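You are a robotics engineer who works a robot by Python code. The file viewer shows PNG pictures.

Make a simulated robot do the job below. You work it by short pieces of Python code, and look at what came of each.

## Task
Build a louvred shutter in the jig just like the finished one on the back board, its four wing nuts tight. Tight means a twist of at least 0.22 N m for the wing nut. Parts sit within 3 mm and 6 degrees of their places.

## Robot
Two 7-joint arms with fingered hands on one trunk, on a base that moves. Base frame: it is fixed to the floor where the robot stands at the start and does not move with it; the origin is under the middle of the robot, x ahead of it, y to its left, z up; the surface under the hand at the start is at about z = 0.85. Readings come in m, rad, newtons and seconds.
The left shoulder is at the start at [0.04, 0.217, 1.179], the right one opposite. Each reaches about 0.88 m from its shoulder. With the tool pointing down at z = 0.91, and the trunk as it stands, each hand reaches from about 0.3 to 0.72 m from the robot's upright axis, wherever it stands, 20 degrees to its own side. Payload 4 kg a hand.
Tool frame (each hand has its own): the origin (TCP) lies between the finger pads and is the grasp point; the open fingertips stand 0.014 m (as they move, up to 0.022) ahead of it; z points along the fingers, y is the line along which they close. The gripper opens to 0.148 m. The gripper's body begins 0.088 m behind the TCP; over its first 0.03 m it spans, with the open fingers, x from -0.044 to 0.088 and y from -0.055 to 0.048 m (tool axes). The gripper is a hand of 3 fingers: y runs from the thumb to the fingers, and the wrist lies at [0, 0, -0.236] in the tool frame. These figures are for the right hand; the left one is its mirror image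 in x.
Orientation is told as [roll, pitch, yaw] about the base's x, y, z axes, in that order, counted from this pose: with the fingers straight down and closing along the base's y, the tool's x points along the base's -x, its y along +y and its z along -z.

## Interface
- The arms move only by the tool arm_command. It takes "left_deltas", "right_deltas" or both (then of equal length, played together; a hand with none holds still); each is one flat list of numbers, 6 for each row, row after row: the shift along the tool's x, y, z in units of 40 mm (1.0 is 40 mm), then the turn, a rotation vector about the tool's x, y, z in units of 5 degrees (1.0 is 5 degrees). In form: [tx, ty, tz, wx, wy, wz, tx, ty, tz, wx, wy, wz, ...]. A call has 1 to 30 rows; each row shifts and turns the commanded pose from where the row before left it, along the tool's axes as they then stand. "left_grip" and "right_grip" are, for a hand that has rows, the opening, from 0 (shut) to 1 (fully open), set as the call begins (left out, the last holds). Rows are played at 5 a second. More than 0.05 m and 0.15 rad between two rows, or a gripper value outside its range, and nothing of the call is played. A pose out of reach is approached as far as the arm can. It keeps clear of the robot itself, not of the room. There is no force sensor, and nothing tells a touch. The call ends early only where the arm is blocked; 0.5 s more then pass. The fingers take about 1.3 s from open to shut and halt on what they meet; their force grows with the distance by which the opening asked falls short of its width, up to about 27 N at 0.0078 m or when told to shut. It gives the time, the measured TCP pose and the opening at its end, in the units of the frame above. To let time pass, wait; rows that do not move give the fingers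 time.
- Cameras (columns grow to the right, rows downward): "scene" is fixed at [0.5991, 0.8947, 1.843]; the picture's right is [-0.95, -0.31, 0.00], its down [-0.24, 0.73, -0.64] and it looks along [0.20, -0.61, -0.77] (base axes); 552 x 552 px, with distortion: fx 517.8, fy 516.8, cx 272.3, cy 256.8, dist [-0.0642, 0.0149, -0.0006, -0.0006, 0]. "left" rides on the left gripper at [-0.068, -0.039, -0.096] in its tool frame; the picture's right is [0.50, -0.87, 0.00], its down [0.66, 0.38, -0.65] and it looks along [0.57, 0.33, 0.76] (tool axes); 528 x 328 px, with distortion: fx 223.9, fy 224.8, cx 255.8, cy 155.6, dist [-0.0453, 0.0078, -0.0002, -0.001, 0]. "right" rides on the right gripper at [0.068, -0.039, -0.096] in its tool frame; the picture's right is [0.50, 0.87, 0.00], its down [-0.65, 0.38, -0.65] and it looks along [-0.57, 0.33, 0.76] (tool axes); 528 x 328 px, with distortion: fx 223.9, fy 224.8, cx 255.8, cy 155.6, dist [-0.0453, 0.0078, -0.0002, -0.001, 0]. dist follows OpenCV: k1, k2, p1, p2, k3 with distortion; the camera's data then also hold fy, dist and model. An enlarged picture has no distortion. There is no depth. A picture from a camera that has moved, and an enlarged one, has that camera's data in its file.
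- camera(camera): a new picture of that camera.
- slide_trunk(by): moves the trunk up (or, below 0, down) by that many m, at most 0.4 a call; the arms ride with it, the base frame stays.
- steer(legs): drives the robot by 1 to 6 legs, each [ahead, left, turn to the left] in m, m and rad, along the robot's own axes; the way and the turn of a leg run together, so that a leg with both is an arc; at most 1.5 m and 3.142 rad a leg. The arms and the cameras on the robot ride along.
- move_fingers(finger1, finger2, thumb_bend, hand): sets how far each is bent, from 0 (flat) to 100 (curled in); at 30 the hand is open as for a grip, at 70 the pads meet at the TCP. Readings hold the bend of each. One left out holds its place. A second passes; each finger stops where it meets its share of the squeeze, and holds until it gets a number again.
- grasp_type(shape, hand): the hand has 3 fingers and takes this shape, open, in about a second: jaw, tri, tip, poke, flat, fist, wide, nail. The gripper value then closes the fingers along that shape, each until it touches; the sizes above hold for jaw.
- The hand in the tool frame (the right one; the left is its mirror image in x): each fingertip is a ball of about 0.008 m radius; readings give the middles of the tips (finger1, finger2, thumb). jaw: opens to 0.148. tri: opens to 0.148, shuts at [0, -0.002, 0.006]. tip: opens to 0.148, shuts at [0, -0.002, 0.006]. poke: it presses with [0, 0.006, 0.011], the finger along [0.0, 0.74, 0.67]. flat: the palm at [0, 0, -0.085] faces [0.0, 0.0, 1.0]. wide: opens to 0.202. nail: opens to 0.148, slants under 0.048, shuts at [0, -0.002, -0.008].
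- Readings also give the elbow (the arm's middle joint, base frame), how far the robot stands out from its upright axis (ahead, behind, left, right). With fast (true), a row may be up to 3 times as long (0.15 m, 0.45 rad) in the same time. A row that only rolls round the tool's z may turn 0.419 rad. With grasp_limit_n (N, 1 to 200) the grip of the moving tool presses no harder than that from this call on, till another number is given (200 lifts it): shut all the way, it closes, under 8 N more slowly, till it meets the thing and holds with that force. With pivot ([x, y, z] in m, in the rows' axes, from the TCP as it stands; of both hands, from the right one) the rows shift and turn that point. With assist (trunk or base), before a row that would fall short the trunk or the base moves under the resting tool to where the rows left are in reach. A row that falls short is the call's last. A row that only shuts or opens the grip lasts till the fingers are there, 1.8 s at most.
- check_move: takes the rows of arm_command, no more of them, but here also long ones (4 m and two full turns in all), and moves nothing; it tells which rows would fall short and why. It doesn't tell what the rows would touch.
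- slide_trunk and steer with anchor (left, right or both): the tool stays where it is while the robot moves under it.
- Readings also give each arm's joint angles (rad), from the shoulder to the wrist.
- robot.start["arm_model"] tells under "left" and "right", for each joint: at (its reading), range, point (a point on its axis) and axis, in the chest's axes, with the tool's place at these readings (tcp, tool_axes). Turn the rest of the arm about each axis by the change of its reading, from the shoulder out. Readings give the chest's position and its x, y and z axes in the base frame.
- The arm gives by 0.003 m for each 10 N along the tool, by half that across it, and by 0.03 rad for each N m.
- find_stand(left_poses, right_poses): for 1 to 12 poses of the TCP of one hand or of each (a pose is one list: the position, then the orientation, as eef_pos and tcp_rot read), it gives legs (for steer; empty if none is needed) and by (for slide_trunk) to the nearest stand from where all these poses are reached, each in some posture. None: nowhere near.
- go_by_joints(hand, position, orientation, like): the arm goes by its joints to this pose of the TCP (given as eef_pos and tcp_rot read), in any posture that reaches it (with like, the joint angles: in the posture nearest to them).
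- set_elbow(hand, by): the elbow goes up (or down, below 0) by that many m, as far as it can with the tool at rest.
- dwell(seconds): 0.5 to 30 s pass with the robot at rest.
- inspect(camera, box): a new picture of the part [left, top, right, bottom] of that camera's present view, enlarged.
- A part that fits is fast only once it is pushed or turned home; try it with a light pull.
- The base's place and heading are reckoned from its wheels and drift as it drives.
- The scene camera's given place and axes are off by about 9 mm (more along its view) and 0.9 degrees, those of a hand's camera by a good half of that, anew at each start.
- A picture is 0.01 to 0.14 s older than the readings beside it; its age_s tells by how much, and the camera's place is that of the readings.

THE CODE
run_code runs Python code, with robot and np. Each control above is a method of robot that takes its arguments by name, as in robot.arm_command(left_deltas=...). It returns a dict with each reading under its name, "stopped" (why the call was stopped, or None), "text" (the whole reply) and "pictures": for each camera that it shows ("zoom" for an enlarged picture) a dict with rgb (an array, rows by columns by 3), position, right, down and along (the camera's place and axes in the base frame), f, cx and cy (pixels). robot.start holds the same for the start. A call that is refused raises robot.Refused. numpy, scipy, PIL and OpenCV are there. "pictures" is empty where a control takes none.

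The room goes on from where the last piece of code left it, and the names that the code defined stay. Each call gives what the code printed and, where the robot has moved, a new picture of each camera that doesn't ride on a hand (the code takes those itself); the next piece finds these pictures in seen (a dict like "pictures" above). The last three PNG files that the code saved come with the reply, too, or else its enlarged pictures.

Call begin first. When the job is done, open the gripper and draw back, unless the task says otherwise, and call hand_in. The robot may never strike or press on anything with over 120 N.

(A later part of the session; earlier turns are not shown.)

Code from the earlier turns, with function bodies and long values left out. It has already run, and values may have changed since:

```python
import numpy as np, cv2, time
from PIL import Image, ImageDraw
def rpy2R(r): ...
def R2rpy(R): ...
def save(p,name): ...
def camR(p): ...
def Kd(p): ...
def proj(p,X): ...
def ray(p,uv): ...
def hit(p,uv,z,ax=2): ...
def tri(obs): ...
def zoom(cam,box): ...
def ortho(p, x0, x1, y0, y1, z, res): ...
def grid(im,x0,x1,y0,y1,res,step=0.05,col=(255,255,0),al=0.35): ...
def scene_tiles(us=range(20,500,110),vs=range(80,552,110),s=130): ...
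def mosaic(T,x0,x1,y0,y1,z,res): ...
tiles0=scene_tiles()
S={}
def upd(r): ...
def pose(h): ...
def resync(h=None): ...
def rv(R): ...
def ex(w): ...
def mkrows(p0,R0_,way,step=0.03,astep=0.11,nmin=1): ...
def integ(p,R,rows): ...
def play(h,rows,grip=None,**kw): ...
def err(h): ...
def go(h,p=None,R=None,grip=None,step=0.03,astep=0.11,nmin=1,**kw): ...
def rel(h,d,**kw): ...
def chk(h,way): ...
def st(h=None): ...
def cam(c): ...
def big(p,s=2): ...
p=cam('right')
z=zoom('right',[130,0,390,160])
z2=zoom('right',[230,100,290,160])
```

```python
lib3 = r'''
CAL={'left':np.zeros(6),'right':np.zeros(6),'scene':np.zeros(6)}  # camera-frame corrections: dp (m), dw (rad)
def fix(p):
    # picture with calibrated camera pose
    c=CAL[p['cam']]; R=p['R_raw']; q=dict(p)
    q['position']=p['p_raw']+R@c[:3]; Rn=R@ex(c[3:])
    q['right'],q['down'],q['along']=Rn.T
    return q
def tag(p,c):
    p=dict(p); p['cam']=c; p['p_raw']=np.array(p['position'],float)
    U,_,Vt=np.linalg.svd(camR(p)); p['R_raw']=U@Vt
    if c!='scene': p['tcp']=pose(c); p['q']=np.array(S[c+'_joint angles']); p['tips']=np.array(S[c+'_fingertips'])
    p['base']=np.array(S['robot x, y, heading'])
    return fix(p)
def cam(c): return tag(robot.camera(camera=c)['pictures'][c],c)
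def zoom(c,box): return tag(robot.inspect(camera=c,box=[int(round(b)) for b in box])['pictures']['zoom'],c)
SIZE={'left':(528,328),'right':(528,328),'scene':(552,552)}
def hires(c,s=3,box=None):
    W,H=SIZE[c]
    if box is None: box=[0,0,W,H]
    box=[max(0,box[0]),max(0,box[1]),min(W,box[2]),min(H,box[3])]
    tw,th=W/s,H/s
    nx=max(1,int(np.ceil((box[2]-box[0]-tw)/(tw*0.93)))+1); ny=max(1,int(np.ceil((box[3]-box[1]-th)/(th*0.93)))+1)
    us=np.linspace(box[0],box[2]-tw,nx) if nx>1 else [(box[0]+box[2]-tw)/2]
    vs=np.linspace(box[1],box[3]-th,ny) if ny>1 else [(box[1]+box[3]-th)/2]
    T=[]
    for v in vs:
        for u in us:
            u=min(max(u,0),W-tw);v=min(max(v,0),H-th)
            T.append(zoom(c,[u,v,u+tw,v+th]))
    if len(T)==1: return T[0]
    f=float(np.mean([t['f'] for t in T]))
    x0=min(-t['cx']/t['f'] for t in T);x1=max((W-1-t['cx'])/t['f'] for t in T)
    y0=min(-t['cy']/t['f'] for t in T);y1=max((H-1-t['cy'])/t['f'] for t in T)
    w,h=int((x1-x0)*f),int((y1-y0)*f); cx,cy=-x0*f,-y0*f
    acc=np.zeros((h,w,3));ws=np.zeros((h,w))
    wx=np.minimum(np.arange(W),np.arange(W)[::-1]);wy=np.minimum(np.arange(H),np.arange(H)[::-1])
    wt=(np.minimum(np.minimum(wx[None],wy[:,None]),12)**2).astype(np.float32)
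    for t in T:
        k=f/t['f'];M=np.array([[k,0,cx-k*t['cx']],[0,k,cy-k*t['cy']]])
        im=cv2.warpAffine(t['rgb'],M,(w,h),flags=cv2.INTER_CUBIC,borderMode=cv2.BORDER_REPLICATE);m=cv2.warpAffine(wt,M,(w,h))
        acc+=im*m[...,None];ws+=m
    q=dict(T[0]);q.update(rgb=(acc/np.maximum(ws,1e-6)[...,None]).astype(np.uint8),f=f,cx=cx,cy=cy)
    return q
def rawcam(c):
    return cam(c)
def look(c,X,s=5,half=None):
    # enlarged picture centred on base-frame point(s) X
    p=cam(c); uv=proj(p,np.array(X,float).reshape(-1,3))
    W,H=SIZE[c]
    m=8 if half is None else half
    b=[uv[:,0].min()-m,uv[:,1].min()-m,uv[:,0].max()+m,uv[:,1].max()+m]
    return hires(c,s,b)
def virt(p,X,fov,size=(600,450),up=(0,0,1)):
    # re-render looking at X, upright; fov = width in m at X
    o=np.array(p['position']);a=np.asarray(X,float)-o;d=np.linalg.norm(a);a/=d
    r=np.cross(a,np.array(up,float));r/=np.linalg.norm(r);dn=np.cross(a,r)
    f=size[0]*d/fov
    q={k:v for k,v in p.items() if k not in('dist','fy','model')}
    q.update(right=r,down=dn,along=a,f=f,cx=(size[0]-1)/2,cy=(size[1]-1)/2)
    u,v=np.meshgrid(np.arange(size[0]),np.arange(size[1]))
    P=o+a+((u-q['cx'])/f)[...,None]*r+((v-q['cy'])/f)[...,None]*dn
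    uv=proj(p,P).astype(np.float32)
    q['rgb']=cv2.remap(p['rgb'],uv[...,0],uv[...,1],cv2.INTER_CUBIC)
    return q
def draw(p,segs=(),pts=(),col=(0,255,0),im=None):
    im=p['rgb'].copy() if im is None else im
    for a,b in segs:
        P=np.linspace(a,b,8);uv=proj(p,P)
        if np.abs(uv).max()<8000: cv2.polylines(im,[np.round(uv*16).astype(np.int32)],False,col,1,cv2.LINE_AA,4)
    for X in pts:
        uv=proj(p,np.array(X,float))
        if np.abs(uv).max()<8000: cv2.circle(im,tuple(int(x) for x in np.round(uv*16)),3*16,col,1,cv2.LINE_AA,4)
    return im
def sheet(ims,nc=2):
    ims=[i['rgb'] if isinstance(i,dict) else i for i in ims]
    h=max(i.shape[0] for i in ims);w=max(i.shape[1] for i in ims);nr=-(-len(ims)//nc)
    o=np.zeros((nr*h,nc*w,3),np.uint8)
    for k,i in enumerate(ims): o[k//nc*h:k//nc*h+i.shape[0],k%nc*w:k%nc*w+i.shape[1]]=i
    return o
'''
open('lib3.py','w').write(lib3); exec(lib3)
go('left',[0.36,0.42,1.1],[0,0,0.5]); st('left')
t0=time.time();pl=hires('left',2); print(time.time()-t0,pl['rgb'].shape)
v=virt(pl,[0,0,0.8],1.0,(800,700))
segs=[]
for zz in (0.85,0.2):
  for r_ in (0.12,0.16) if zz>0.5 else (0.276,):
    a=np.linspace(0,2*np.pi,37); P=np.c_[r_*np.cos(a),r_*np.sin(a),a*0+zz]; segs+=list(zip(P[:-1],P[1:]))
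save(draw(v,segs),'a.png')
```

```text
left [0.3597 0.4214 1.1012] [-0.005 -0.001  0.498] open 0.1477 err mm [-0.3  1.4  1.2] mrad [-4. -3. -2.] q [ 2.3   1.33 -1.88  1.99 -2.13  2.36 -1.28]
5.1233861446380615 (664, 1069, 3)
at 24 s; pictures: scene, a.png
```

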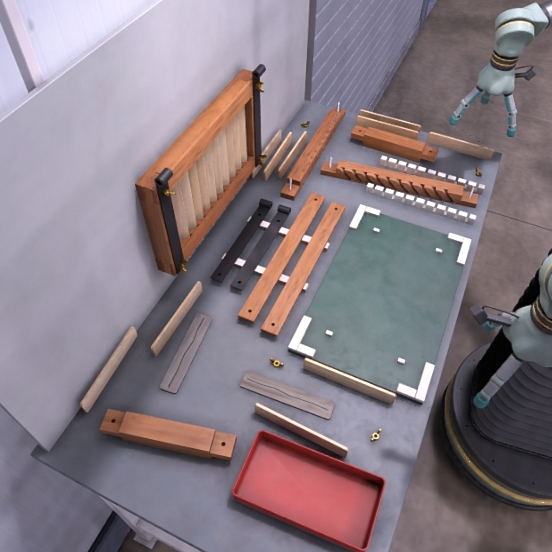

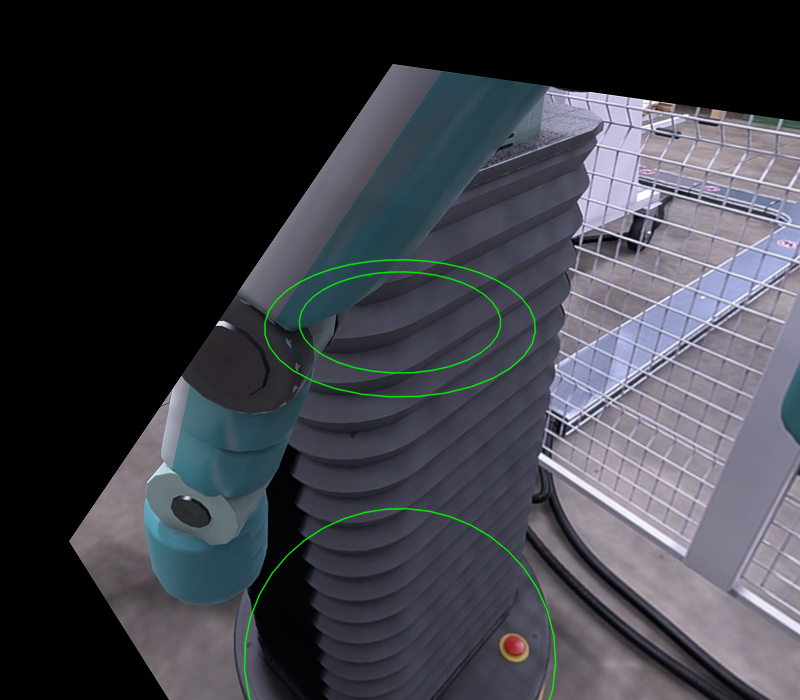

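```python
print(chk('left',[([0.15,0.5,1.0],[0,0,1.9])]))
go('left',[0.15,0.5,1.05],[0,0,1.9]); st('left')
pl2=hires('left',2)
print(pl2['position'])
def boxsegs(x0,x1,y0,y1,z0,z1):
    P=lambda i,j,k:np.array([(x0,x1)[i],(y0,y1)[j],(z0,z1)[k]])
    s=[]
    for a in(0,1):
        for b in(0,1): s+=[(P(0,a,b),P(1,a,b)),(P(a,0,b),P(a,1,b)),(P(a,b,0),P(a,b,1))]
    return s
segs=boxsegs(-0.17,0.14,-0.12,0.12,0.3,0.85)
save(sheet([draw(virt(pl2,[0,0,0.7],0.9,(500,600)),segs),draw(virt(pl,[0,0,0.7],0.9,(500,600)),segs),draw(seen['scene'],segs)],3),'a.png')
```

```text
every row is in reach
left fingertips at the last pose, as now bent (base frame): [[0.088, 0.555, 0.994], [0.133, 0.42, 0.994], [0.227, 0.527, 0.994]]
left [0.1481 0.4991 1.0524] [-0.002  0.001  1.9  ] open 0.1477 err mm [-1.9 -0.9  2.4] mrad [-0. -2.  0.] q [ 1.78  2.02 -1.2   2.32 -2.43  2.74 -0.5 ]
[0.1625 0.5772 1.1463]
at 27 s; pictures: scene, a.png
```

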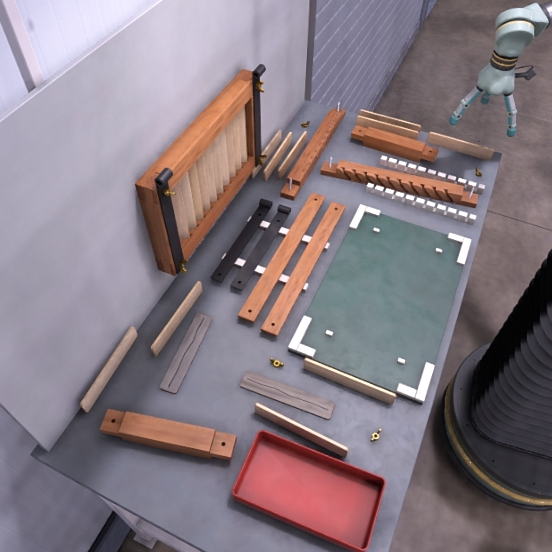

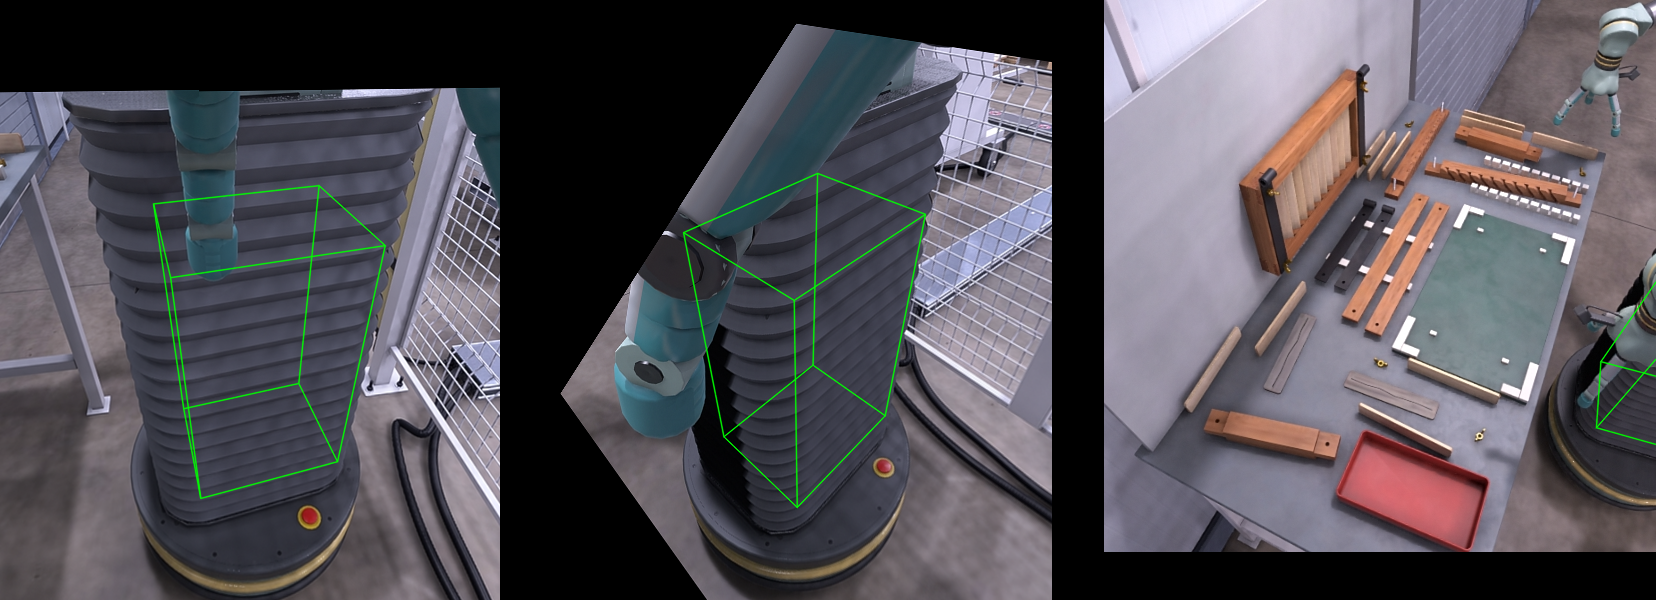

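```python
go('left',[0.36,0.42,1.1],[0,0,0.5]); go('left',[0.5,0.27,1.0],[0,0,-0.6]); st('left')
p=hires('left',2); save(p['rgb'][::-1,::-1].copy(),'a.png')
z1=look('left',[[0.44,0.38,0.86],[0.5,0.3,0.86],[0.435,0.3,0.86]],3,4); save(z1['rgb'][::-1,::-1].copy(),'b.png')
```

```text
left [0.4988 0.2697 1.0024] [ 0.003  0.002 -0.597] open 0.1477 err mm [-1.2 -0.3  2.4] mrad [ 4. -0.  3.] q [ 1.64  0.85 -1.47  1.76 -2.23  2.12 -1.98]
at 33 s; pictures: scene, a.png, b.png
```

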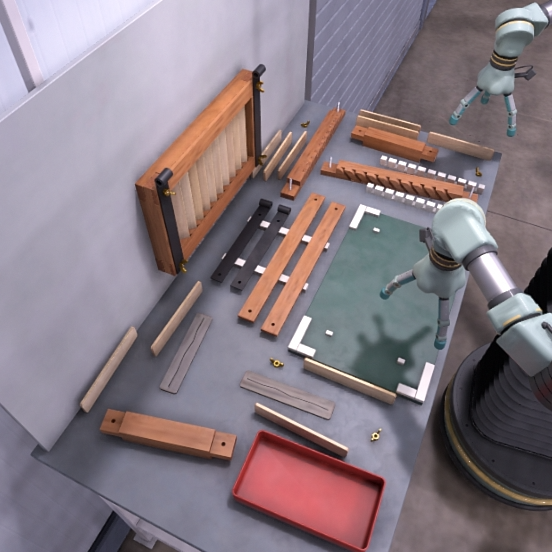

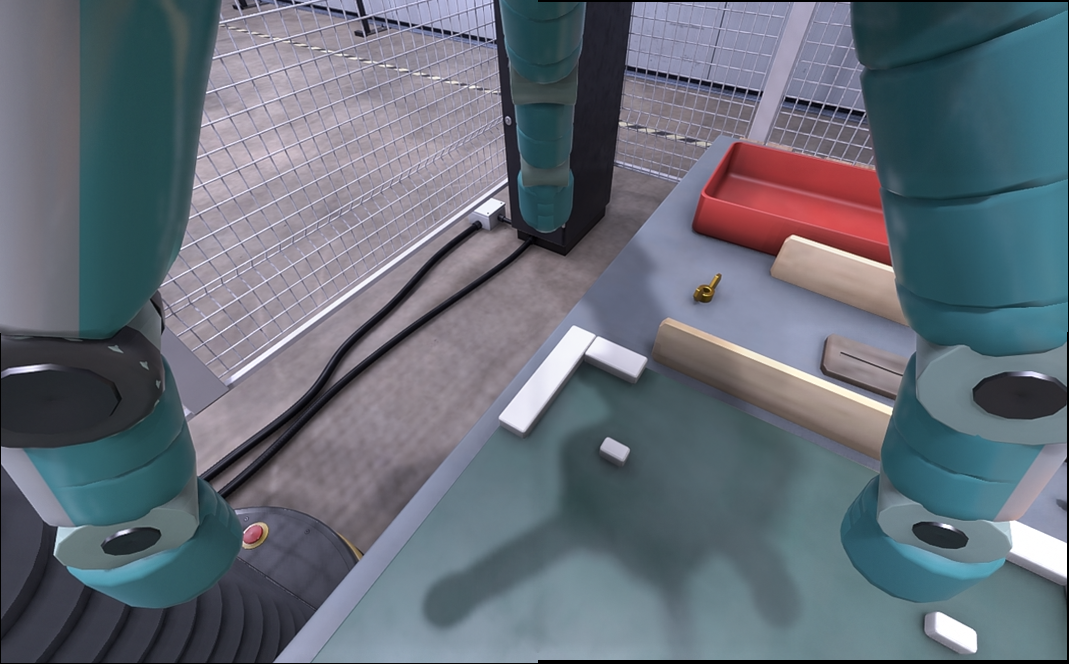

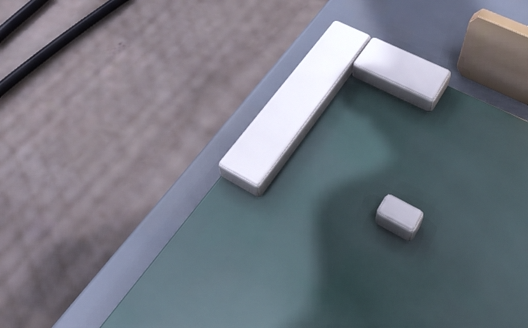

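```python
lib4 = r'''
def det(p,X,kind,win=0.02,dbg=None):
    # blob centre near projection of X. kind: 'blk' white block on green, 'hole' dark hole in wood
    uv=proj(p,np.array(X,float)); d=float((np.array(X)-p['position'])@np.array(p['along'])); s=p['f']/d
    r=int(win*s)+4; H,W=p['rgb'].shape[:2]
    x0,x1,y0,y1=max(0,int(uv[0])-r),min(W,int(uv[0])+r),max(0,int(uv[1])-r),min(H,int(uv[1])+r)
    if x1-x0<10 or y1-y0<10: return None
    K=4 if s<5000 else 2
    im=cv2.resize(cv2.GaussianBlur(p['rgb'][y0:y1,x0:x1].astype(np.float32),(0,0),0.6),None,fx=K,fy=K,interpolation=cv2.INTER_CUBIC)
    R_,G_,B_=im[...,0],im[...,1],im[...,2]
    if kind=='blk':
        f=(G_-R_)/(G_+R_+1); bg=np.median(f)
        if not 0.06<bg<0.28: return None
        m=f<bg*0.42; lo,hi=110e-6,420e-6
    else:
        f=R_; bg=np.median(f[(R_>G_*1.2)]) if (R_>G_*1.2).any() else 0
        m=f<bg*0.62; lo,hi=15e-6,110e-6
    n,lab,stt,cen=cv2.connectedComponentsWithStats(m.astype(np.uint8))
    best=None
    cosv=abs(ray(p,uv)@np.array(p['along']))
    for i in range(1,n):
        x,y,w,h,a=stt[i]
        if x==0 or y==0 or x+w>=m.shape[1] or y+h>=m.shape[0]: continue
        A=a/K/K/s/s*cosv
        if not lo<A<hi: continue
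        cs,_=cv2.findContours((lab==i).astype(np.uint8),cv2.RETR_EXTERNAL,cv2.CHAIN_APPROX_NONE)
        hull=cv2.convexHull(cs[0]); M=cv2.moments(hull)
        if a/max(M['m00'],1)<0.85: continue
        ring=(cv2.dilate((lab==i).astype(np.uint8),np.ones((3,3)),iterations=max(3,int(0.002*s*K)))>0)&~(cv2.dilate((lab==i).astype(np.uint8),np.ones((3,3)),iterations=max(2,int(0.001*s*K)))>0)
        if kind=='blk' and np.mean((f[ring]>0.3))>0.02: continue
        if kind!='blk' and np.mean(R_[ring]>G_[ring]*1.15)<0.95: continue
        c=np.array([M['m10']/M['m00'],M['m01']/M['m00']]); c=(c+0.5)/K-0.5+[x0,y0]
        e=np.linalg.norm(c-uv)
        if best is None or e<best[0]: best=(e,c,A)
    if dbg is not None:
        o=np.clip(im,0,255).astype(np.uint8)
        if best is not None: cv2.drawMarker(o,tuple(int(v) for v in (best[1]-[x0,y0]+0.5)*K),(255,0,0),0,o.shape[0]//6,max(1,o.shape[0]//100))
        dbg.append(cv2.resize(o,(120,120),interpolation=cv2.INTER_AREA))
    return None if best is None else best[1]
def observe(c,LM,names=None,win=0.02,dbg=None,s=5):
    p0=cam(c); W,H=SIZE[c]; out=[]
    for k in (names or LM):
        X,kind=LM[k]; uv=proj(p0,X)
        if not(6<uv[0]<W-6 and 6<uv[1]<H-6): continue
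        if c!='scene' and np.linalg.norm(X-p0['position'])>0.6: continue
        tw,th=W/s,H/s; u=min(max(uv[0]-tw/2,0),W-tw); v=min(max(uv[1]-th/2,0),H-th)
        z=zoom(c,[u,v,u+tw,v+th]); q=det(z,X,kind,win,dbg)
        if q is not None: out.append((k,{a:b for a,b in z.items() if a!='rgb'},q))
    return out
'''
open('lib4.py','w').write(lib4); exec(lib4)
sc=tiles0[0]
def fromortho(u,v,z,z0=0.85):
    X=np.array([1.0-v*0.001,0.75-u*0.001,z0]);o=np.array(sc['position']);return o+(X-o)*(z-o[2])/(z0-o[2])
LM={'bFL':(fromortho(446,498,0.855),'blk'),'bBL':(fromortho(465,333,0.855),'blk'),'bFR':(fromortho(786,539,0.855),'blk'),'bBR':(fromortho(806,374,0.855),'blk'),
 'sAL':(fromortho(450,208,0.87),'hole'),'sAR':(fromortho(851,256,0.87),'hole'),'sBL':(fromortho(467,146,0.87),'hole'),'sBR':(fromortho(868,194,0.87),'hole'),
 'rR0':(fromortho(1180,470,0.875),'hole'),'rR1':(fromortho(1212,245,0.875),'hole'),'rL0':(fromortho(161,202,0.875),'hole')}
go('left',[0.36,0.45,1.1],[0,0,0.5]); go('left',[0.2,0.5,1.1],[0,0,1.0])
dbg=[]
OBS=observe('scene',LM,dbg=dbg)
print([o[0] for o in OBS])
o2=observe('right',LM,dbg=dbg,win=0.03); print([o[0] for o in o2]); OBS+=o2
save(sheet(dbg,8),'a.png')
```

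```text
['bFR', 'bBR', 'sAL', 'sAR', 'sBL', 'sBR', 'rR0', 'rR1', 'rL0']
['sAR', 'rR1']
at 38 s; pictures: scene, a.png
```

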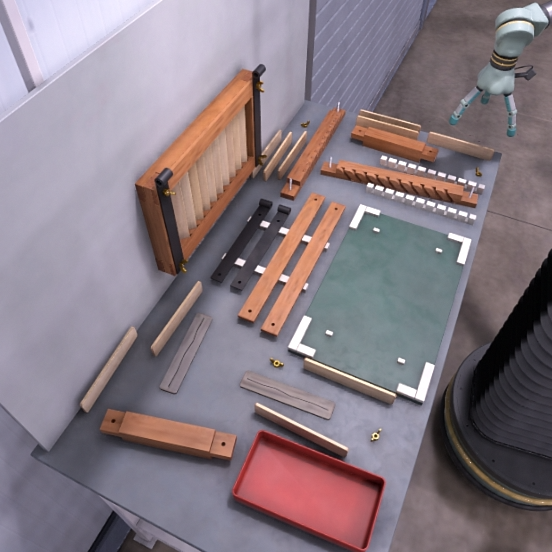

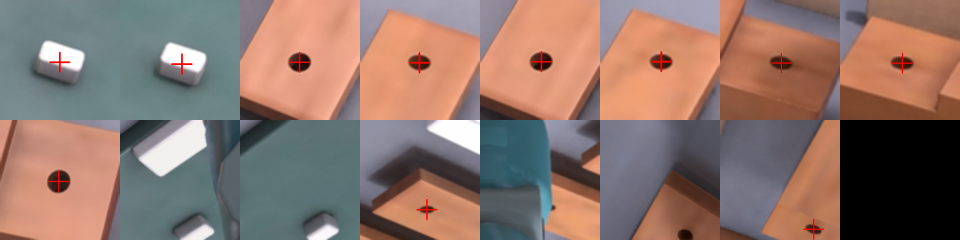

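```python
lib4=lib4.replace("0.06<bg<0.28","0.025<bg<0.28"); open('lib4.py','w').write(lib4); exec(lib4)
OBS=observe('scene',LM); print([o[0] for o in OBS])
for k in LM: LM[k]=(LM[k][0],LM[k][1])
ALONG={'left':np.array([0.57,0.33,0.76]),'right':np.array([-0.57,0.33,0.76])}
def aim(h,X,rpy,d):
    R=rpy2R(rpy); a=R@ALONG[h]; a/=np.linalg.norm(a)
    return np.array(X)-(d-0.124)*a,R
def reach_ok(h,p,R):
    t=chk(h,[(p,R)]); return t.startswith('every row is in reach'),t
def calib_run(h,plan,win):
    global OBS
    for X,rpy,d in plan:
        p,R=aim(h,X,rpy,d)
        if p[2]<0.985: p[2]=0.985
        ok,t=reach_ok(h,p,R)
        if not ok: print('skip',p,rpy,t[:80]); continue
        r=go(h,p,R); upd(robot.dwell(seconds=0.5))
        o=observe(h,LM,win=win); OBS+=o
        print(p,rpy,[x[0] for x in o],'elb',S[h+'_elbow'],err(h)[0].round(1))
        if r['stopped']: break
P=lambda *ks:np.mean([LM[k][0] for k in ks],0)
planR=[(P('rR0'),[0,0,-0.6],0.28),(P('bFR','bBR'),[0,0,0.3],0.3),(P('bBR','sAR'),[0,0,0],0.33),(P('bBR','sAR'),[0.3,0.2,1.0],0.3),(P('bFR'),[0.2,0.3,0.9],0.26),(P('bBR','bFR'),[-0.3,0.1,-0.5],0.28),(P('bFR','bBR'),[-0.3,0,-1.4],0.3),(P('bFR'),[0,-0.3,-2.2],0.3),(P('bFR','bBR'),[0,-0.4,-3.0],0.3)]
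calib_run('right',planR,0.035)
```

```text
['bFL', 'bBL', 'bFR', 'bBR', 'sAL', 'sAR', 'sBL', 'sBR', 'rR0', 'rR1', 'rL0']
[ 0.4299 -0.389   0.9929] [0, 0, -0.6] ['rR0'] elb [0.1967, -0.5207, 1.3154] [0.1 2.  2.9]
skip [ 0.4655 -0.1259  0.988 ] [0, 0, 0.3] right hand would fall short: row 1 (row 1: joint 1, 2 at its end (1 is at the sh
skip [ 0.5667 -0.1337  1.0182] [0, 0, 0] right hand would fall short: row 1 (row 1: joint 1, 2 at its end (1 is at the sh
skip [ 0.722  -0.181   0.9901] [0.3, 0.2, 1.0] right hand would fall short: row 1 (row 1: joint 1, 2 at its end (1 is at the sh
skip [ 0.483  -0.1076  0.985 ] [0.2, 0.3, 0.9] right hand would fall short: row 1 (row 1: joint 1, 2 at its end (1 is at the sh
skip [ 0.471  -0.0175  0.9909] [-0.3, 0.1, -0.5] right hand would fall short: row 1 (row 1: joint 1, 2 at its end (1 is at the sh
skip [0.5112 0.0543 0.9991] [-0.3, 0, -1.4] right hand would fall short: row 1 (row 1: joint 1, 7 at its end (1 is at the sh
skip [0.4942 0.1115 0.985 ] [0, -0.3, -2.2] right hand would fall short: row 1 (row 1: joint 1, 7 at its end (1 is at the sh
skip [0.6779 0.0362 0.985 ] [0, -0.4, -3.0] right hand would fall short: row 1 (row 1: joint 1, 7 at its end (1 is at the sh
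at 41 s; pictures: scene, 141_zoom.png, 142_zoom.png, 143_zoom.png
```

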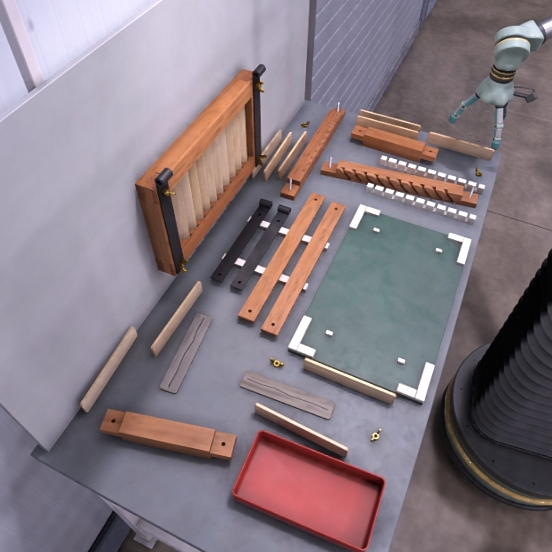

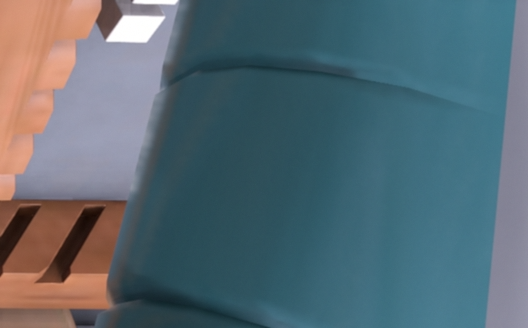

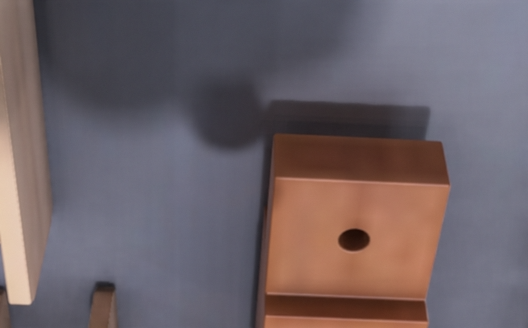

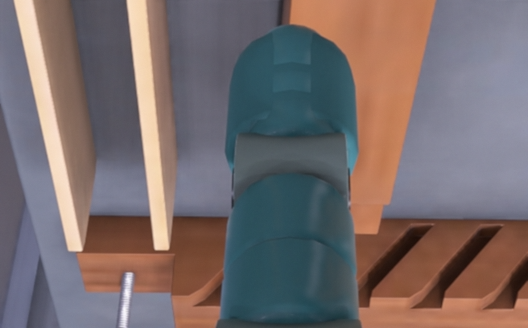

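```python
lib5 = r'''
from scipy.optimize import least_squares
AM=robot.start['arm_model']
def fk(h,q,full=False):
    m=AM[h];R=np.eye(3);t=np.zeros(3);pts=[];axs=[]
    for i in range(7):
        p=np.array(m['point'][i]);a=np.array(m['axis'][i]);a=a/np.linalg.norm(a)
        pts.append(R@p+t);axs.append(R@a)
        th=q[i]-m['at'][i];K=np.array([[0,-a[2],a[1]],[a[2],0,-a[0]],[-a[1],a[0],0]])
        Ri=np.eye(3)+np.sin(th)*K+(1-np.cos(th))*K@K
        t=R@(p-Ri@p)+t;R=R@Ri
    P=R@np.array(m['tcp'])+t;Rt=R@np.array(m['tool_axes']).T
    return (P,Rt,np.array(pts),np.array(axs)) if full else (P,Rt)
def ik(h,p,R,q0,margin=0.06,it=60):
    # p,R in chest frame
    lo,hi=np.array(AM[h]['range']).T; lo=lo+margin;hi=hi-margin
    q=np.clip(np.array(q0,float),lo,hi)
    for _ in range(it):
        P,Rt,pts,axs=fk(h,q,True)
        e=np.r_[p-P,0.25*rv(R@Rt.T)]
        if np.linalg.norm(e)<2e-4: break
        J=np.vstack([np.cross(axs,P-pts).T,0.25*axs.T])
        for _2 in range(3):
            dq=J.T@np.linalg.solve(J@J.T+(1e-4+0.02*e@e)*np.eye(6),e)
            bad=((q>=hi-1e-6)&(dq>0))|((q<=lo+1e-6)&(dq<0))
            if not bad.any(): break
            J[:,bad]=0
        q=np.clip(q+dq*min(1,0.4/max(np.abs(dq).max(),1e-9)),lo,hi)
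    return q,float(np.linalg.norm(e))
QN={'left':np.array([2.08,0.6,-1.55,1.75,-1.95,2.2,-1.2]),'right':np.array([2.08,0.6,-1.55,1.75,-1.95,2.2,1.2])}
def blank(): Image.new('RGB',(8,8)).save('z.png')
'''
open('lib5.py','w').write(lib5); exec(lib5)
for h in ('left','right'):
    P_,R_=fk(h,S[h+'_joint angles']); C=np.array(S['chest axes']).T
    print(h,C@P_+S['chest position']-pose(h)[0],rv(C@R_@pose(h)[1].T))
go('right',[0.35,-0.35,1.15],[0,0,0])
r=upd(robot.go_by_joints(hand='right',position=[0.38,-0.25,1.15],orientation=[0,0,0],like=[2.0,0.9,-1.4,2.1,-2.0,2.4,1.7])); resync('right'); print(r['stopped']); st()
blank()
```

```text
left [-0.0034  0.0005  0.0024] [-0.0023 -0.0038  0.0017]
right [-0.0024  0.0004  0.0026] [-0.0019 -0.0058 -0.0008]
None
left [0.2014 0.5032 1.0972] [-0.004  0.002  0.997] open 0.1477 err mm [ 1.4  3.2 -2.8] mrad [-4. -2. -3.] q [ 1.42  1.87 -0.87  2.17 -2.28  2.62 -1.26]
right [ 0.3794 -0.2507  1.1497] [-0.002  0.     0.002] open 0.1479 err mm [0. 0. 0.] mrad [0. 0. 0.] q [ 1.99  0.91 -1.38  2.03 -2.03  2.44  1.87]
at 49 s; pictures: scene, z.png
```

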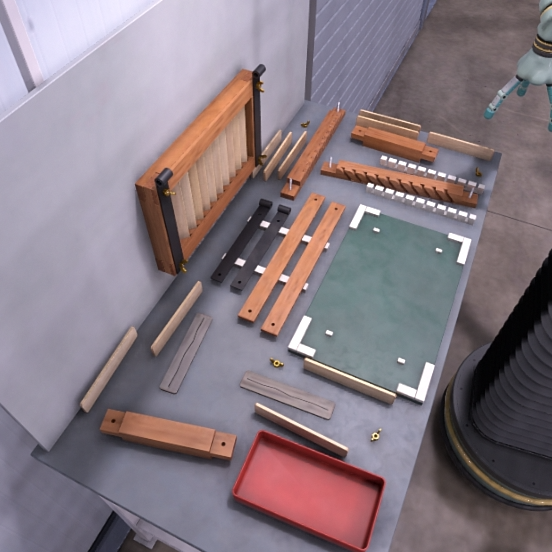

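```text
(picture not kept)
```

```python
planR=[(P('bBR','sAR'),[0,0,-0.5],0.33),(P('bFR','bBR'),[-0.3,0.1,-0.3],0.3),(P('bBR','sAR'),[0,-0.1,0],0.33),(P('bFR','bBR'),[0,0,0.3],0.3),(P('bFR'),[0.2,0.3,0.9],0.26),(P('bFR'),[-0.3,0.2,1.5],0.28),(P('bFR'),[0.3,0.3,2.2],0.3),(P('rR0'),[0,0.2,3.0],0.3),(P('rR0'),[0.2,0.3,3.9],0.28),(P('rR0'),[-0.2,0,4.5],0.3),(P('bFR'),[-0.2,0.3,3.4],0.28),(P('bFR'),[-0.2,0.4,2.0],0.28),(P('rR0'),[0,0.3,0.6],0.27),(P('rR0','rR1'),[0,-0.2,-0.4],0.33)]
calib_run('right',planR,0.035); blank()
```

```text
[ 0.5486 -0.0694  1.0182] [0, 0, -0.5] ['bBL', 'bBR', 'sAR', 'sBR'] elb [0.3977, -0.3014, 1.2066] [-0.1  1.2 -0.3]
[ 0.458  -0.0313  1.0084] [-0.3, 0.1, -0.3] ['bFR', 'bBR', 'sAR', 'sBR', 'rR0'] elb [0.402, -0.2357, 1.2301] [0.2 0.2 0.7]
[ 0.5518 -0.1337  1.0057] [0, -0.1, 0] ['bFL', 'bBR', 'sAR', 'sBR'] elb [0.3735, -0.3687, 1.2079] [ 0.9 -0.   0.1]
[ 0.4655 -0.1259  0.988 ] [0, 0, 0.3] ['bBL', 'bBR', 'sAR', 'sBR'] elb [0.3649, -0.3886, 1.1988] [ 0.8  1.5 -0.3]
[ 0.483  -0.1076  0.985 ] [0.2, 0.3, 0.9] [] elb [0.3918, -0.3078, 1.2296] [-1.   0.8  0.8]
[ 0.4714 -0.0934  0.9978] [-0.3, 0.2, 1.5] [] elb [0.381, -0.3182, 1.2712] [1.3 2.3 0.7]
[ 0.575  -0.0265  0.9896] [0.3, 0.3, 2.2] ['bFR'] elb [0.3874, -0.1203, 1.2509] [ 1.7  1.  -1. ]
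[ 0.6105 -0.3495  1.0252] [0, 0.2, 3.0] ['rR0'] elb [0.3051, -0.4504, 1.2752] [-0.8  0.6  0.5]
[ 0.5198 -0.3065  1.0018] [0.2, 0.3, 3.9] ['rR0'] elb [0.2401, -0.5135, 1.2616] [-0.1  0.6  0.7]
[ 0.5233 -0.2928  1.0168] [-0.2, 0, 4.5] ['rR0'] elb [0.3163, -0.4247, 1.2951] [0.2 0.8 0.5]
[0.5006 0.0066 1.0012] [-0.2, 0.3, 3.4] ['bFR'] elb [0.3755, -0.3231, 1.2823] [1.1 1.6 2.5]
[ 0.4995 -0.0497  1.0052] [-0.2, 0.4, 2.0] [] elb [0.384, -0.2527, 1.3094] [1.2 0.1 1.6]
[ 0.5205 -0.4624  1.0049] [0, 0.3, 0.6] ['rR0'] elb [0.2988, -0.4598, 1.272] [-0.1  0.6 -0.5]
[ 0.4812 -0.4179  1.0044] [0, -0.2, -0.4] ['bBR', 'rR0', 'rR1'] elb [0.1978, -0.5441, 1.225] [ 0.9  0.9 -0.8]
at 89 s; pictures: scene, z.png
```

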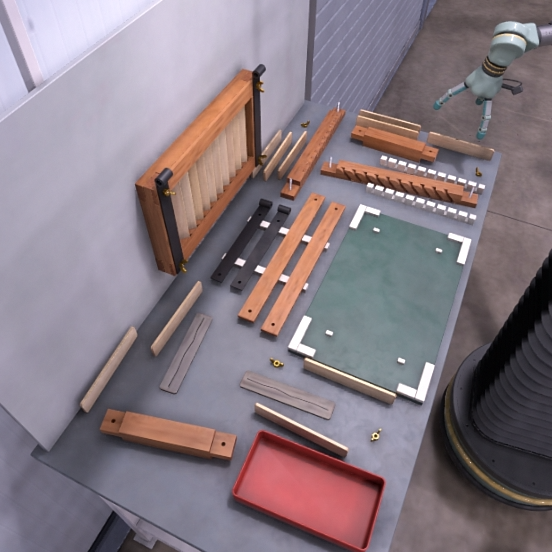

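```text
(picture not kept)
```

```python
go('right',[0.4,-0.35,1.12],[0,0,0])
go('left',[0.36,0.42,1.1],[0,0,0.5])
planL=[(P('bFL'),[0,0,-0.8],0.28),(P('bFL'),[0.2,-0.2,0.2],0.28),(P('bFL'),[-0.3,0,1.2],0.28),(P('bFR','bFL'),[-0.1,-0.1,1.9],0.36),(P('bBL'),[0,0,2.6],0.3),(P('bBL','sAL'),[0.0,-0.2,3.2],0.33),(P('bBL','sAL'),[-0.2,-0.1,3.8],0.33),(P('bBL','bFL'),[0,0.3,3.6],0.3),(P('bBR'),[0,0,3.0],0.33),(P('bBR','bFR'),[0.1,0.1,2.3],0.33)]
calib_run('left',planL,0.03)
lib6=r'''
def bundle(OBS,LM,free=('left','right','scene'),verbose=True):
    names=[k for k in LM if sum(o[0]==k for o in OBS)>=2]
    O=[o for o in OBS if o[0] in names]
    views={}
    for o in O:
        if o[1]['cam']!='scene': views.setdefault((o[1]['cam'],tuple(o[1]['p_raw'])),len(views))
    nv=len(views);cams=['left','right','scene']
    rays=[]
    for k,p,uv in O:
        rays.append(np.array([(uv[0]-p['cx'])/p['f'],(uv[1]-p['cy'])/p['f']]))
    def res(x,pv=True):
        C=x[:18].reshape(3,6);X=x[18:18+3*len(names)].reshape(-1,3);V=x[18+3*len(names):].reshape(-1,6);r=[]
        for (k,p,uv),n in zip(O,rays):
            c=C[cams.index(p['cam'])]
            if p['cam']!='scene' and pv: c=c+V[views[(p['cam'],tuple(p['p_raw']))]]
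            Xc=ex(c[3:]).T@(p['R_raw'].T@(X[names.index(k)]-p['p_raw'])-c[:3])
            r.append((Xc[:2]-n*Xc[2])/0.00025)
        return np.concatenate(r+[(C/([0.008]*3+[0.015]*3)).ravel(),(V/([0.0004]*3+[0.0015]*3)).ravel()])
    x0=np.r_[np.concatenate([CAL[c] for c in cams]),np.concatenate([LM[k][0] for k in names]),np.zeros(6*nv)]
    s=least_squares(res,x0,loss='soft_l1',f_scale=2,x_scale='jac')
    x=s.x;cov=np.linalg.pinv(s.jac.T@s.jac);sd=np.sqrt(np.diag(cov))
    r1=res(x)[:2*len(O)].reshape(-1,2)*0.25;r0=res(x,False)[:2*len(O)].reshape(-1,2)*0.25
    if verbose:
        for i,c in enumerate(cams):
            m=[o[1]['cam']==c for o in O]
            print(c,(x[6*i:6*i+6]*1000).round(1),'sd',(sd[6*i:6*i+6]*1000).round(1),'n',sum(m),'rms mm (raw pose)',np.sqrt((r0[m]**2).mean()).round(2),'fit',np.sqrt((r1[m]**2).mean()).round(2))
        for i,k in enumerate(names): print(k,x[18+3*i:21+3*i],(sd[18+3*i:21+3*i]*1000).round(1))
        print('big',[(o[1]['cam'],o[0],r.round(1)) for o,r in zip(O,r0) if np.linalg.norm(r)>1.5])
    return {c:x[6*i:6*i+6] for i,c in enumerate(cams)},{k:(x[18+3*i:21+3*i],LM[k][1]) for i,k in enumerate(names)}
'''
open('lib6.py','w').write(lib6); exec(lib6)
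c_,l_=bundle(OBS,LM); blank()
```

```text
[0.5274 0.2079 0.985 ] [0, 0, -0.8] ['bFL'] elb [0.3319, 0.3973, 1.3113] [-1.4 -1.2  4.5]
skip [0.5815 0.2479 0.985 ] [0.2, -0.2, 0.2] left hand would fall short: row 1 (row 1: joint 1, 2 at its end (1 is at the sho
[0.5476 0.3843 0.985 ] [-0.3, 0, 1.2] ['bFL'] elb [0.2269, 0.5151, 1.2913] [-2.5 -0.9  0.5]
[0.5011 0.2654 1.0526] [-0.1, -0.1, 1.9] ['bFR', 'sBR'] elb [0.2769, 0.408, 1.3752] [-1.6  0.3  1.3]
[0.611 0.389 0.988] [0, 0, 2.6] ['bFL', 'bBR'] elb [0.3328, 0.4152, 1.2862] [-1.7  0.7  0.7]
skip [0.6401 0.3626 1.0383] [0.0, -0.2, 3.2] left hand would fall short: row 1 (row 1: joint 1, 2 at its end (1 is at the sho
skip [0.627  0.267  1.0393] [-0.2, -0.1, 3.8] left hand would fall short: row 1 (row 1: joint 1, 2 at its end (1 is at the sho
[0.4383 0.2897 0.985 ] [0, 0.3, 3.6] [] elb [0.2431, 0.4701, 1.3482] [-2.   1.3  0.6]
skip [0.5198 0.0322 1.0107] [0, 0, 3.0] left hand would fall short: row 1 (row 1: joint 1, 2 at its end (1 is at the sho
skip [0.5183 0.1116 0.9908] [0.1, 0.1, 2.3] left hand would fall short: row 1 (row 1: joint 1, 2 at its end (1 is at the sho
left [-24.2   9.3  -1.7  18.3  80.3   1.4] sd [ 1.6  3.6  3.1 11.6  4.7 12.6] n 6 rms mm (raw pose) 9.09 fit 6.21
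right [ 0.4  0.   1.8  1.1  3.9 -2.7] sd [0.5 0.9 0.8 2.4 1.7 1.3] n 27 rms mm (raw pose) 0.86 fit 0.13
scene [  0.5  13.8  -4.5   5.2 -11.   -7.5] sd [3.5 3.2 3.4 2.6 2.3 1.7] n 8 rms mm (raw pose) 0.24 fit 0.24
bFL [0.5117 0.3271 0.8697] [0.5 0.7 1.5]
bBL [0.6732 0.3072 0.8673] [0.8 0.8 1.3]
bFR [ 0.4764 -0.0098  0.8669] [0.3 0.3 1.1]
bBR [ 0.6377 -0.0277  0.8673] [0.4 0.3 1. ]
sAR [ 0.7536 -0.0644  0.8739] [0.7 0.3 1.1]
sBR [ 0.8133 -0.0811  0.874 ] [0.9 0.4 1.2]
rR0 [ 0.5488 -0.3732  0.885 ] [0.3 0.3 1. ]
rR1 [ 0.766  -0.4019  0.8856] [0.6 0.5 1.2]
big [('right', 'bBL', array([ 1.7, -1. ])), ('right', 'bFL', array([1.6, 2.4])), ('right', 'sAR', array([0.7, 1.3])), ('right', 'sBR', array([0.8, 1.3])), ('right', 'bBR', array([-2. , -0.9])), ('left', 'bFR', array([-18.5,  -5.8])), ('left', 'sBR', array([  3.8, -12.8])), ('left', 'bFL', array([ 4.7, -2.6])), ('left', 'bBR', array([-19.9,  -2.5]))]
at 111 s; pictures: scene, z.png
```

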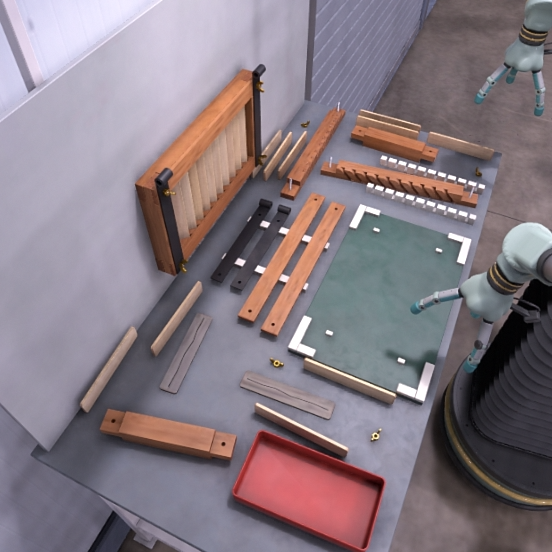

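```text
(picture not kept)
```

```python
OBS=[o for o in OBS if o[1]['cam']!='left']
c_,l_=bundle(OBS,LM,verbose=False); CAL.update(c_); CAL['left']=np.zeros(6); 
for k,p,uv in OBS:
    if p['cam']=='scene' and k not in l_:
        z={'s':0.874,'r':0.8853}[k[0]]; LM[k]=(hit(fix(p),uv,z),'hole')
LM.update(l_)
st('left')
go('left',[0.4,0.35,1.15],[0,0,1.5])
r=upd(robot.go_by_joints(hand='left',position=[0.45,0.28,1.13],orientation=[0,0,1.0],like=[2.08,0.7,-1.6,1.7,-1.9,2.2,-0.4])); resync('left'); print(r['stopped']); st('left')
planL=[(P('bFL'),[0,0,-0.8],0.28),(P('bFL'),[0.2,-0.2,0.2],0.28),(P('bFL'),[-0.2,0,1.2],0.28),(P('bFR','bFL'),[-0.1,-0.1,1.9],0.36),(P('bBL'),[0,0,2.6],0.3),(P('bBL','sAL'),[0.0,-0.2,3.2],0.33),(P('bBL','sAL'),[-0.2,-0.1,3.8],0.33),(P('bBL','bFL'),[0,0.2,3.6],0.3),(P('bBR'),[0,0,3.0],0.33),(P('bBR','bFR'),[0.1,0.1,2.3],0.33),(P('bBL'),[0.3,0.2,1.7],0.27),(P('bFL'),[0,-0.35,1.0],0.27)]
calib_run('left',planL,0.017)
c_,l_=bundle(OBS,LM); blank()
```

```text
left [0.4363 0.291  0.9856] [ 0.003  0.302 -2.684] open 0.1477 err mm [-2.   1.3  0.6] mrad [-2. -3. -2.] q [-0.79  2.32  0.66  2.28 -2.04  1.27  3.  ]
None
left [0.451  0.2804 1.1303] [-0.001  0.002  1.003] open 0.1477 err mm [0. 0. 0.] mrad [0. 0. 0.] q [ 2.08  0.89 -1.67  1.8  -1.98  2.22 -0.43]
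[0.5372 0.226  0.9853] [0, 0, -0.8] ['bFL'] elb [0.3331, 0.4204, 1.2499] [-2.5 -0.9 -0.3]
[0.5914 0.2661 0.9882] [0.2, -0.2, 0.2] ['bFL'] elb [0.3478, 0.4036, 1.2473] [-0.5 -0.6 -1. ]
[0.5693 0.3978 0.9931] [-0.2, 0, 1.2] ['bFL'] elb [0.2589, 0.5109, 1.2057] [-1.  -1.2  0.7]
[0.5132 0.2851 1.0648] [-0.1, -0.1, 1.9] ['bFL'] elb [0.3058, 0.4538, 1.2571] [ 1.1 -0.  -0.2]
[0.6185 0.4076 0.9993] [0, 0, 2.6] ['bFL', 'bBL', 'bBR'] elb [0.334, 0.4309, 1.209] [ 1.5 -0.4  0.6]
skip [0.648  0.3799 1.0459] [0.0, -0.2, 3.2] left hand would fall short: row 1 (row 1: the arm is stretched; short by 0.029 m
skip [0.6349 0.2843 1.047 ] [-0.2, -0.1, 3.8] left hand would fall short: row 1 (row 1: the arm is stretched; short by 0.004 m
[0.4564 0.3127 0.985 ] [0, 0.2, 3.6] ['bFL', 'bBL'] elb [0.2477, 0.5145, 1.161] [-0.8  1.5  0.6]
[0.5318 0.0553 1.0226] [0, 0, 3.0] ['bFR', 'bBR', 'sAR', 'sBR'] elb [0.3968, 0.2999, 1.2011] [-2.2  1.1 -3.7]
[0.5315 0.1337 1.0027] [0.1, 0.1, 2.3] ['bFR'] elb [0.3612, 0.3879, 1.185] [-0.5  0.5 -3.1]
skip [0.7392 0.4152 0.985 ] [0.3, 0.2, 1.7] left hand would fall short: row 1 (row 1: the arm is stretched; short by 0.16 m 
[0.5742 0.3328 0.9994] [0, -0.35, 1.0] ['bFL'] elb [0.3142, 0.4452, 1.2538] [-0.6 -0.9 -0.3]
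left [-1.6  3.2 13.   9.1 -9.3  4.4] sd [0.9 1.  0.9 2.4 3.  2.4] n 15 rms mm (raw pose) 1.01 fit 0.1
right [ 1.4 -0.6  2.1 -2.2 -0.2 -1.5] sd [0.4 0.8 0.7 2.2 1.4 1.2] n 27 rms mm (raw pose) 0.94 fit 0.12
scene [ -9.7   5.7 -12.6  -0.5  -6.1  -5.5] sd [2.7 2.9 2.3 2.2 2.  1.5] n 8 rms mm (raw pose) 0.05 fit 0.05
bFL [0.5143 0.327  0.8677] [0.3 0.3 1. ]
bBL [0.6769 0.3085 0.8673] [0.4 0.4 1. ]
bFR [ 0.4768 -0.0096  0.8671] [0.3 0.3 1. ]
bBR [ 0.6392 -0.0278  0.8672] [0.3 0.2 0.9]
sAR [ 0.756  -0.0649  0.8737] [0.4 0.3 1. ]
sBR [ 0.8165 -0.0817  0.8738] [0.5 0.3 1. ]
rR0 [ 0.5487 -0.3732  0.8856] [0.3 0.3 1. ]
rR1 [ 0.7667 -0.4022  0.8858] [0.5 0.5 1.1]
big [('right', 'bBL', array([2.5, 0.8])), ('right', 'sAR', array([1.4, 1. ])), ('right', 'sBR', array([1.4, 1.1])), ('right', 'sAR', array([-0.1,  1.7])), ('right', 'sBR', array([-0.2,  1.7])), ('right', 'bBL', array([-1.6, -0.2])), ('right', 'sAR', array([-1.5, -0.5])), ('right', 'sBR', array([-1.6, -0.5])), ('right', 'bFR', array([-0.8, -1.6])), ('right', 'bBR', array([-1.3, -1. ])), ('left', 'bFL', array([0. , 1.8])), ('left', 'bBL', array([-0.1,  1.7])), ('left', 'bBR', array([-0.3,  2.3])), ('left', 'bFL', array([ 0.7, -1.4])), ('left', 'bBL', array([ 0.4, -2.1])), ('left', 'bFR', array([-1.3, -1. ]))]
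at 150 s; pictures: scene, z.png
```

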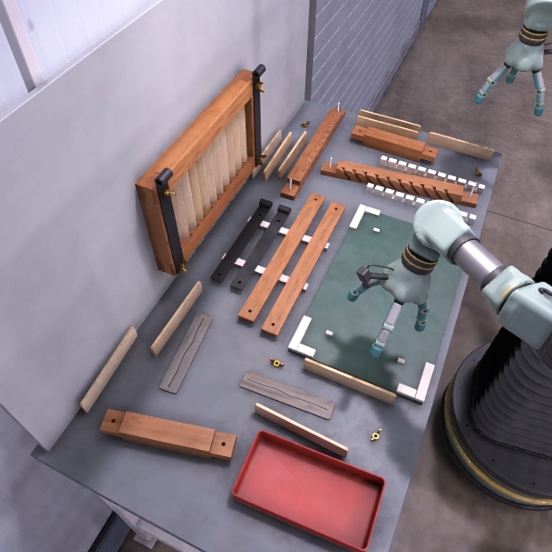

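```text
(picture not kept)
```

```python
CAL.update(c_); LM.update(l_)
for k,p,uv in OBS:
    if p['cam']=='scene' and k not in l_:
        LM[k]=(hit(fix(p),uv,{'s':0.8738,'r':0.8857}[k[0]]),'hole')
go('left',[0.4,0.3,1.12],[0,0,1.0])
ctr=P('bFL','bBL','bFR','bBR'); yv=P('bFL','bBL')-P('bFR','bBR'); th=np.arctan2(-yv[0],yv[1]); print(ctr,np.degrees(th))
lib7=r'''
def Rz(a): return ex([0,0,a])
def toW(p,R=None,T=None):
    T=TW if T is None else T
    q=Rz(T[2])@np.array(p,float)+[T[0],T[1],0]
    return q if R is None else (q,Rz(T[2])@R)
def toB(p,R=None):
    q=Rz(-TW[2])@(np.array(p,float)-[TW[0],TW[1],0])
    return q if R is None else (q,Rz(-TW[2])@R)
def pose(h): return toW(S[h+'_eef_pos'],rpy2R(S[h+'_tcp_rot']))
def basepose():
    b=S['robot x, y, heading']; p=toW([b[0],b[1],0]); return np.array([p[0],p[1],b[2]+TW[2]])
def tag(p,c):
    p=dict(p); p['cam']=c
    U,_,Vt=np.linalg.svd(camR(p))
    p['p_raw'],p['R_raw']=toW(p['position'],U@Vt,TW0 if c=='scene' else TW)
    if c!='scene': p['tcp']=pose(c); p['q']=np.array(S[c+'_joint angles']); p['tips']=np.array(S[c+'_fingertips'])
    return fix(p)
def st(h=None):
    for k in ([h] if h else ['left','right']):
        e=err(k);p,R=pose(k)
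        print(k,p,R2rpy(R).round(3),'open',S[k+'_opening'],'err',e[0].round(1),e[1].round(0),'q',np.round(S[k+'_joint angles'],2),'elb',toW(S[k+'_elbow']).round(2))
def gj(h,p,R,like=None):
    R=rpy2R(R) if np.shape(R)==(3,) else R
    pb,Rb=toB(p,R); a={} if like is None else {'like':[float(x) for x in like]}
    r=upd(robot.go_by_joints(hand=h,position=[float(x) for x in pb],orientation=[float(x) for x in R2rpy(Rb)],**a)); resync(h)
    if r['stopped']: print('STOPPED',r['stopped'])
    return r
def wait(s=0.5): return upd(robot.dwell(seconds=s))
'''
open('lib7.py','w').write(lib7); exec(lib7)
t_=-(Rz(-th)@ctr); TW0=np.array([t_[0],t_[1],-th]); TW=TW0.copy()
LMB=dict(LM); LM={k:(toW(v[0]),v[1]) for k,v in LMB.items()}
for k in LM: print(k,LM[k][0])
resync(); st(); print(basepose())
import pickle
def dump(): pickle.dump(dict(CAL=CAL,TW=TW,TW0=TW0,LM=LM),open('state.pkl','wb'))
dump()
SC=hires('scene',4,[20,40,520,552]); print(SC['rgb'].shape)
x0,x1,y0,y1,res=-0.2,0.5,-0.68,0.68,0.0008
save(grid(ortho(SC,x0,x1,y0,y1,0.855,res)[0],x0,x1,y0,y1,res,0.1),'a.png')
```

```text
[0.5768 0.1496 0.8673] -6.377177951326619
bFL [-0.0818  0.1694  0.8677]
bBL [0.0818 0.1691 0.8673]
bFR [-0.0817 -0.1693  0.8671]
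bBR [ 0.0817 -0.1693  0.8672]
sAL [0.2018 0.2029 0.8738]
sAR [ 0.2019 -0.1932  0.8737]
sBL [0.2638 0.193  0.8738]
sBR [ 0.2639 -0.2032  0.8738]
rR0 [ 0.0301 -0.5227  0.8856]
rR1 [ 0.25   -0.5273  0.8858]
rL0 [0.1713 0.4882 0.8857]
left [-0.1954  0.1305  1.1207] [-0.     0.002  1.103] open 0.1477 err [0. 0. 0.] [0. 0. 0.] q [ 2.15  1.02 -1.72  2.   -1.92  2.2  -0.36] elb [-0.39  0.32  1.29]
right [-0.12   -0.5153  1.1231] [-0.003 -0.004  0.108] open 0.1479 err [0. 0. 0.] [0. 0. 0.] q [ 2.23  1.1  -1.83  1.94 -1.97  2.23  1.62] elb [-0.3  -0.72  1.29]
[-0.5551 -0.2118  0.1123]
(2047, 2008, 3)
at 153 s; pictures: scene, a.png
```

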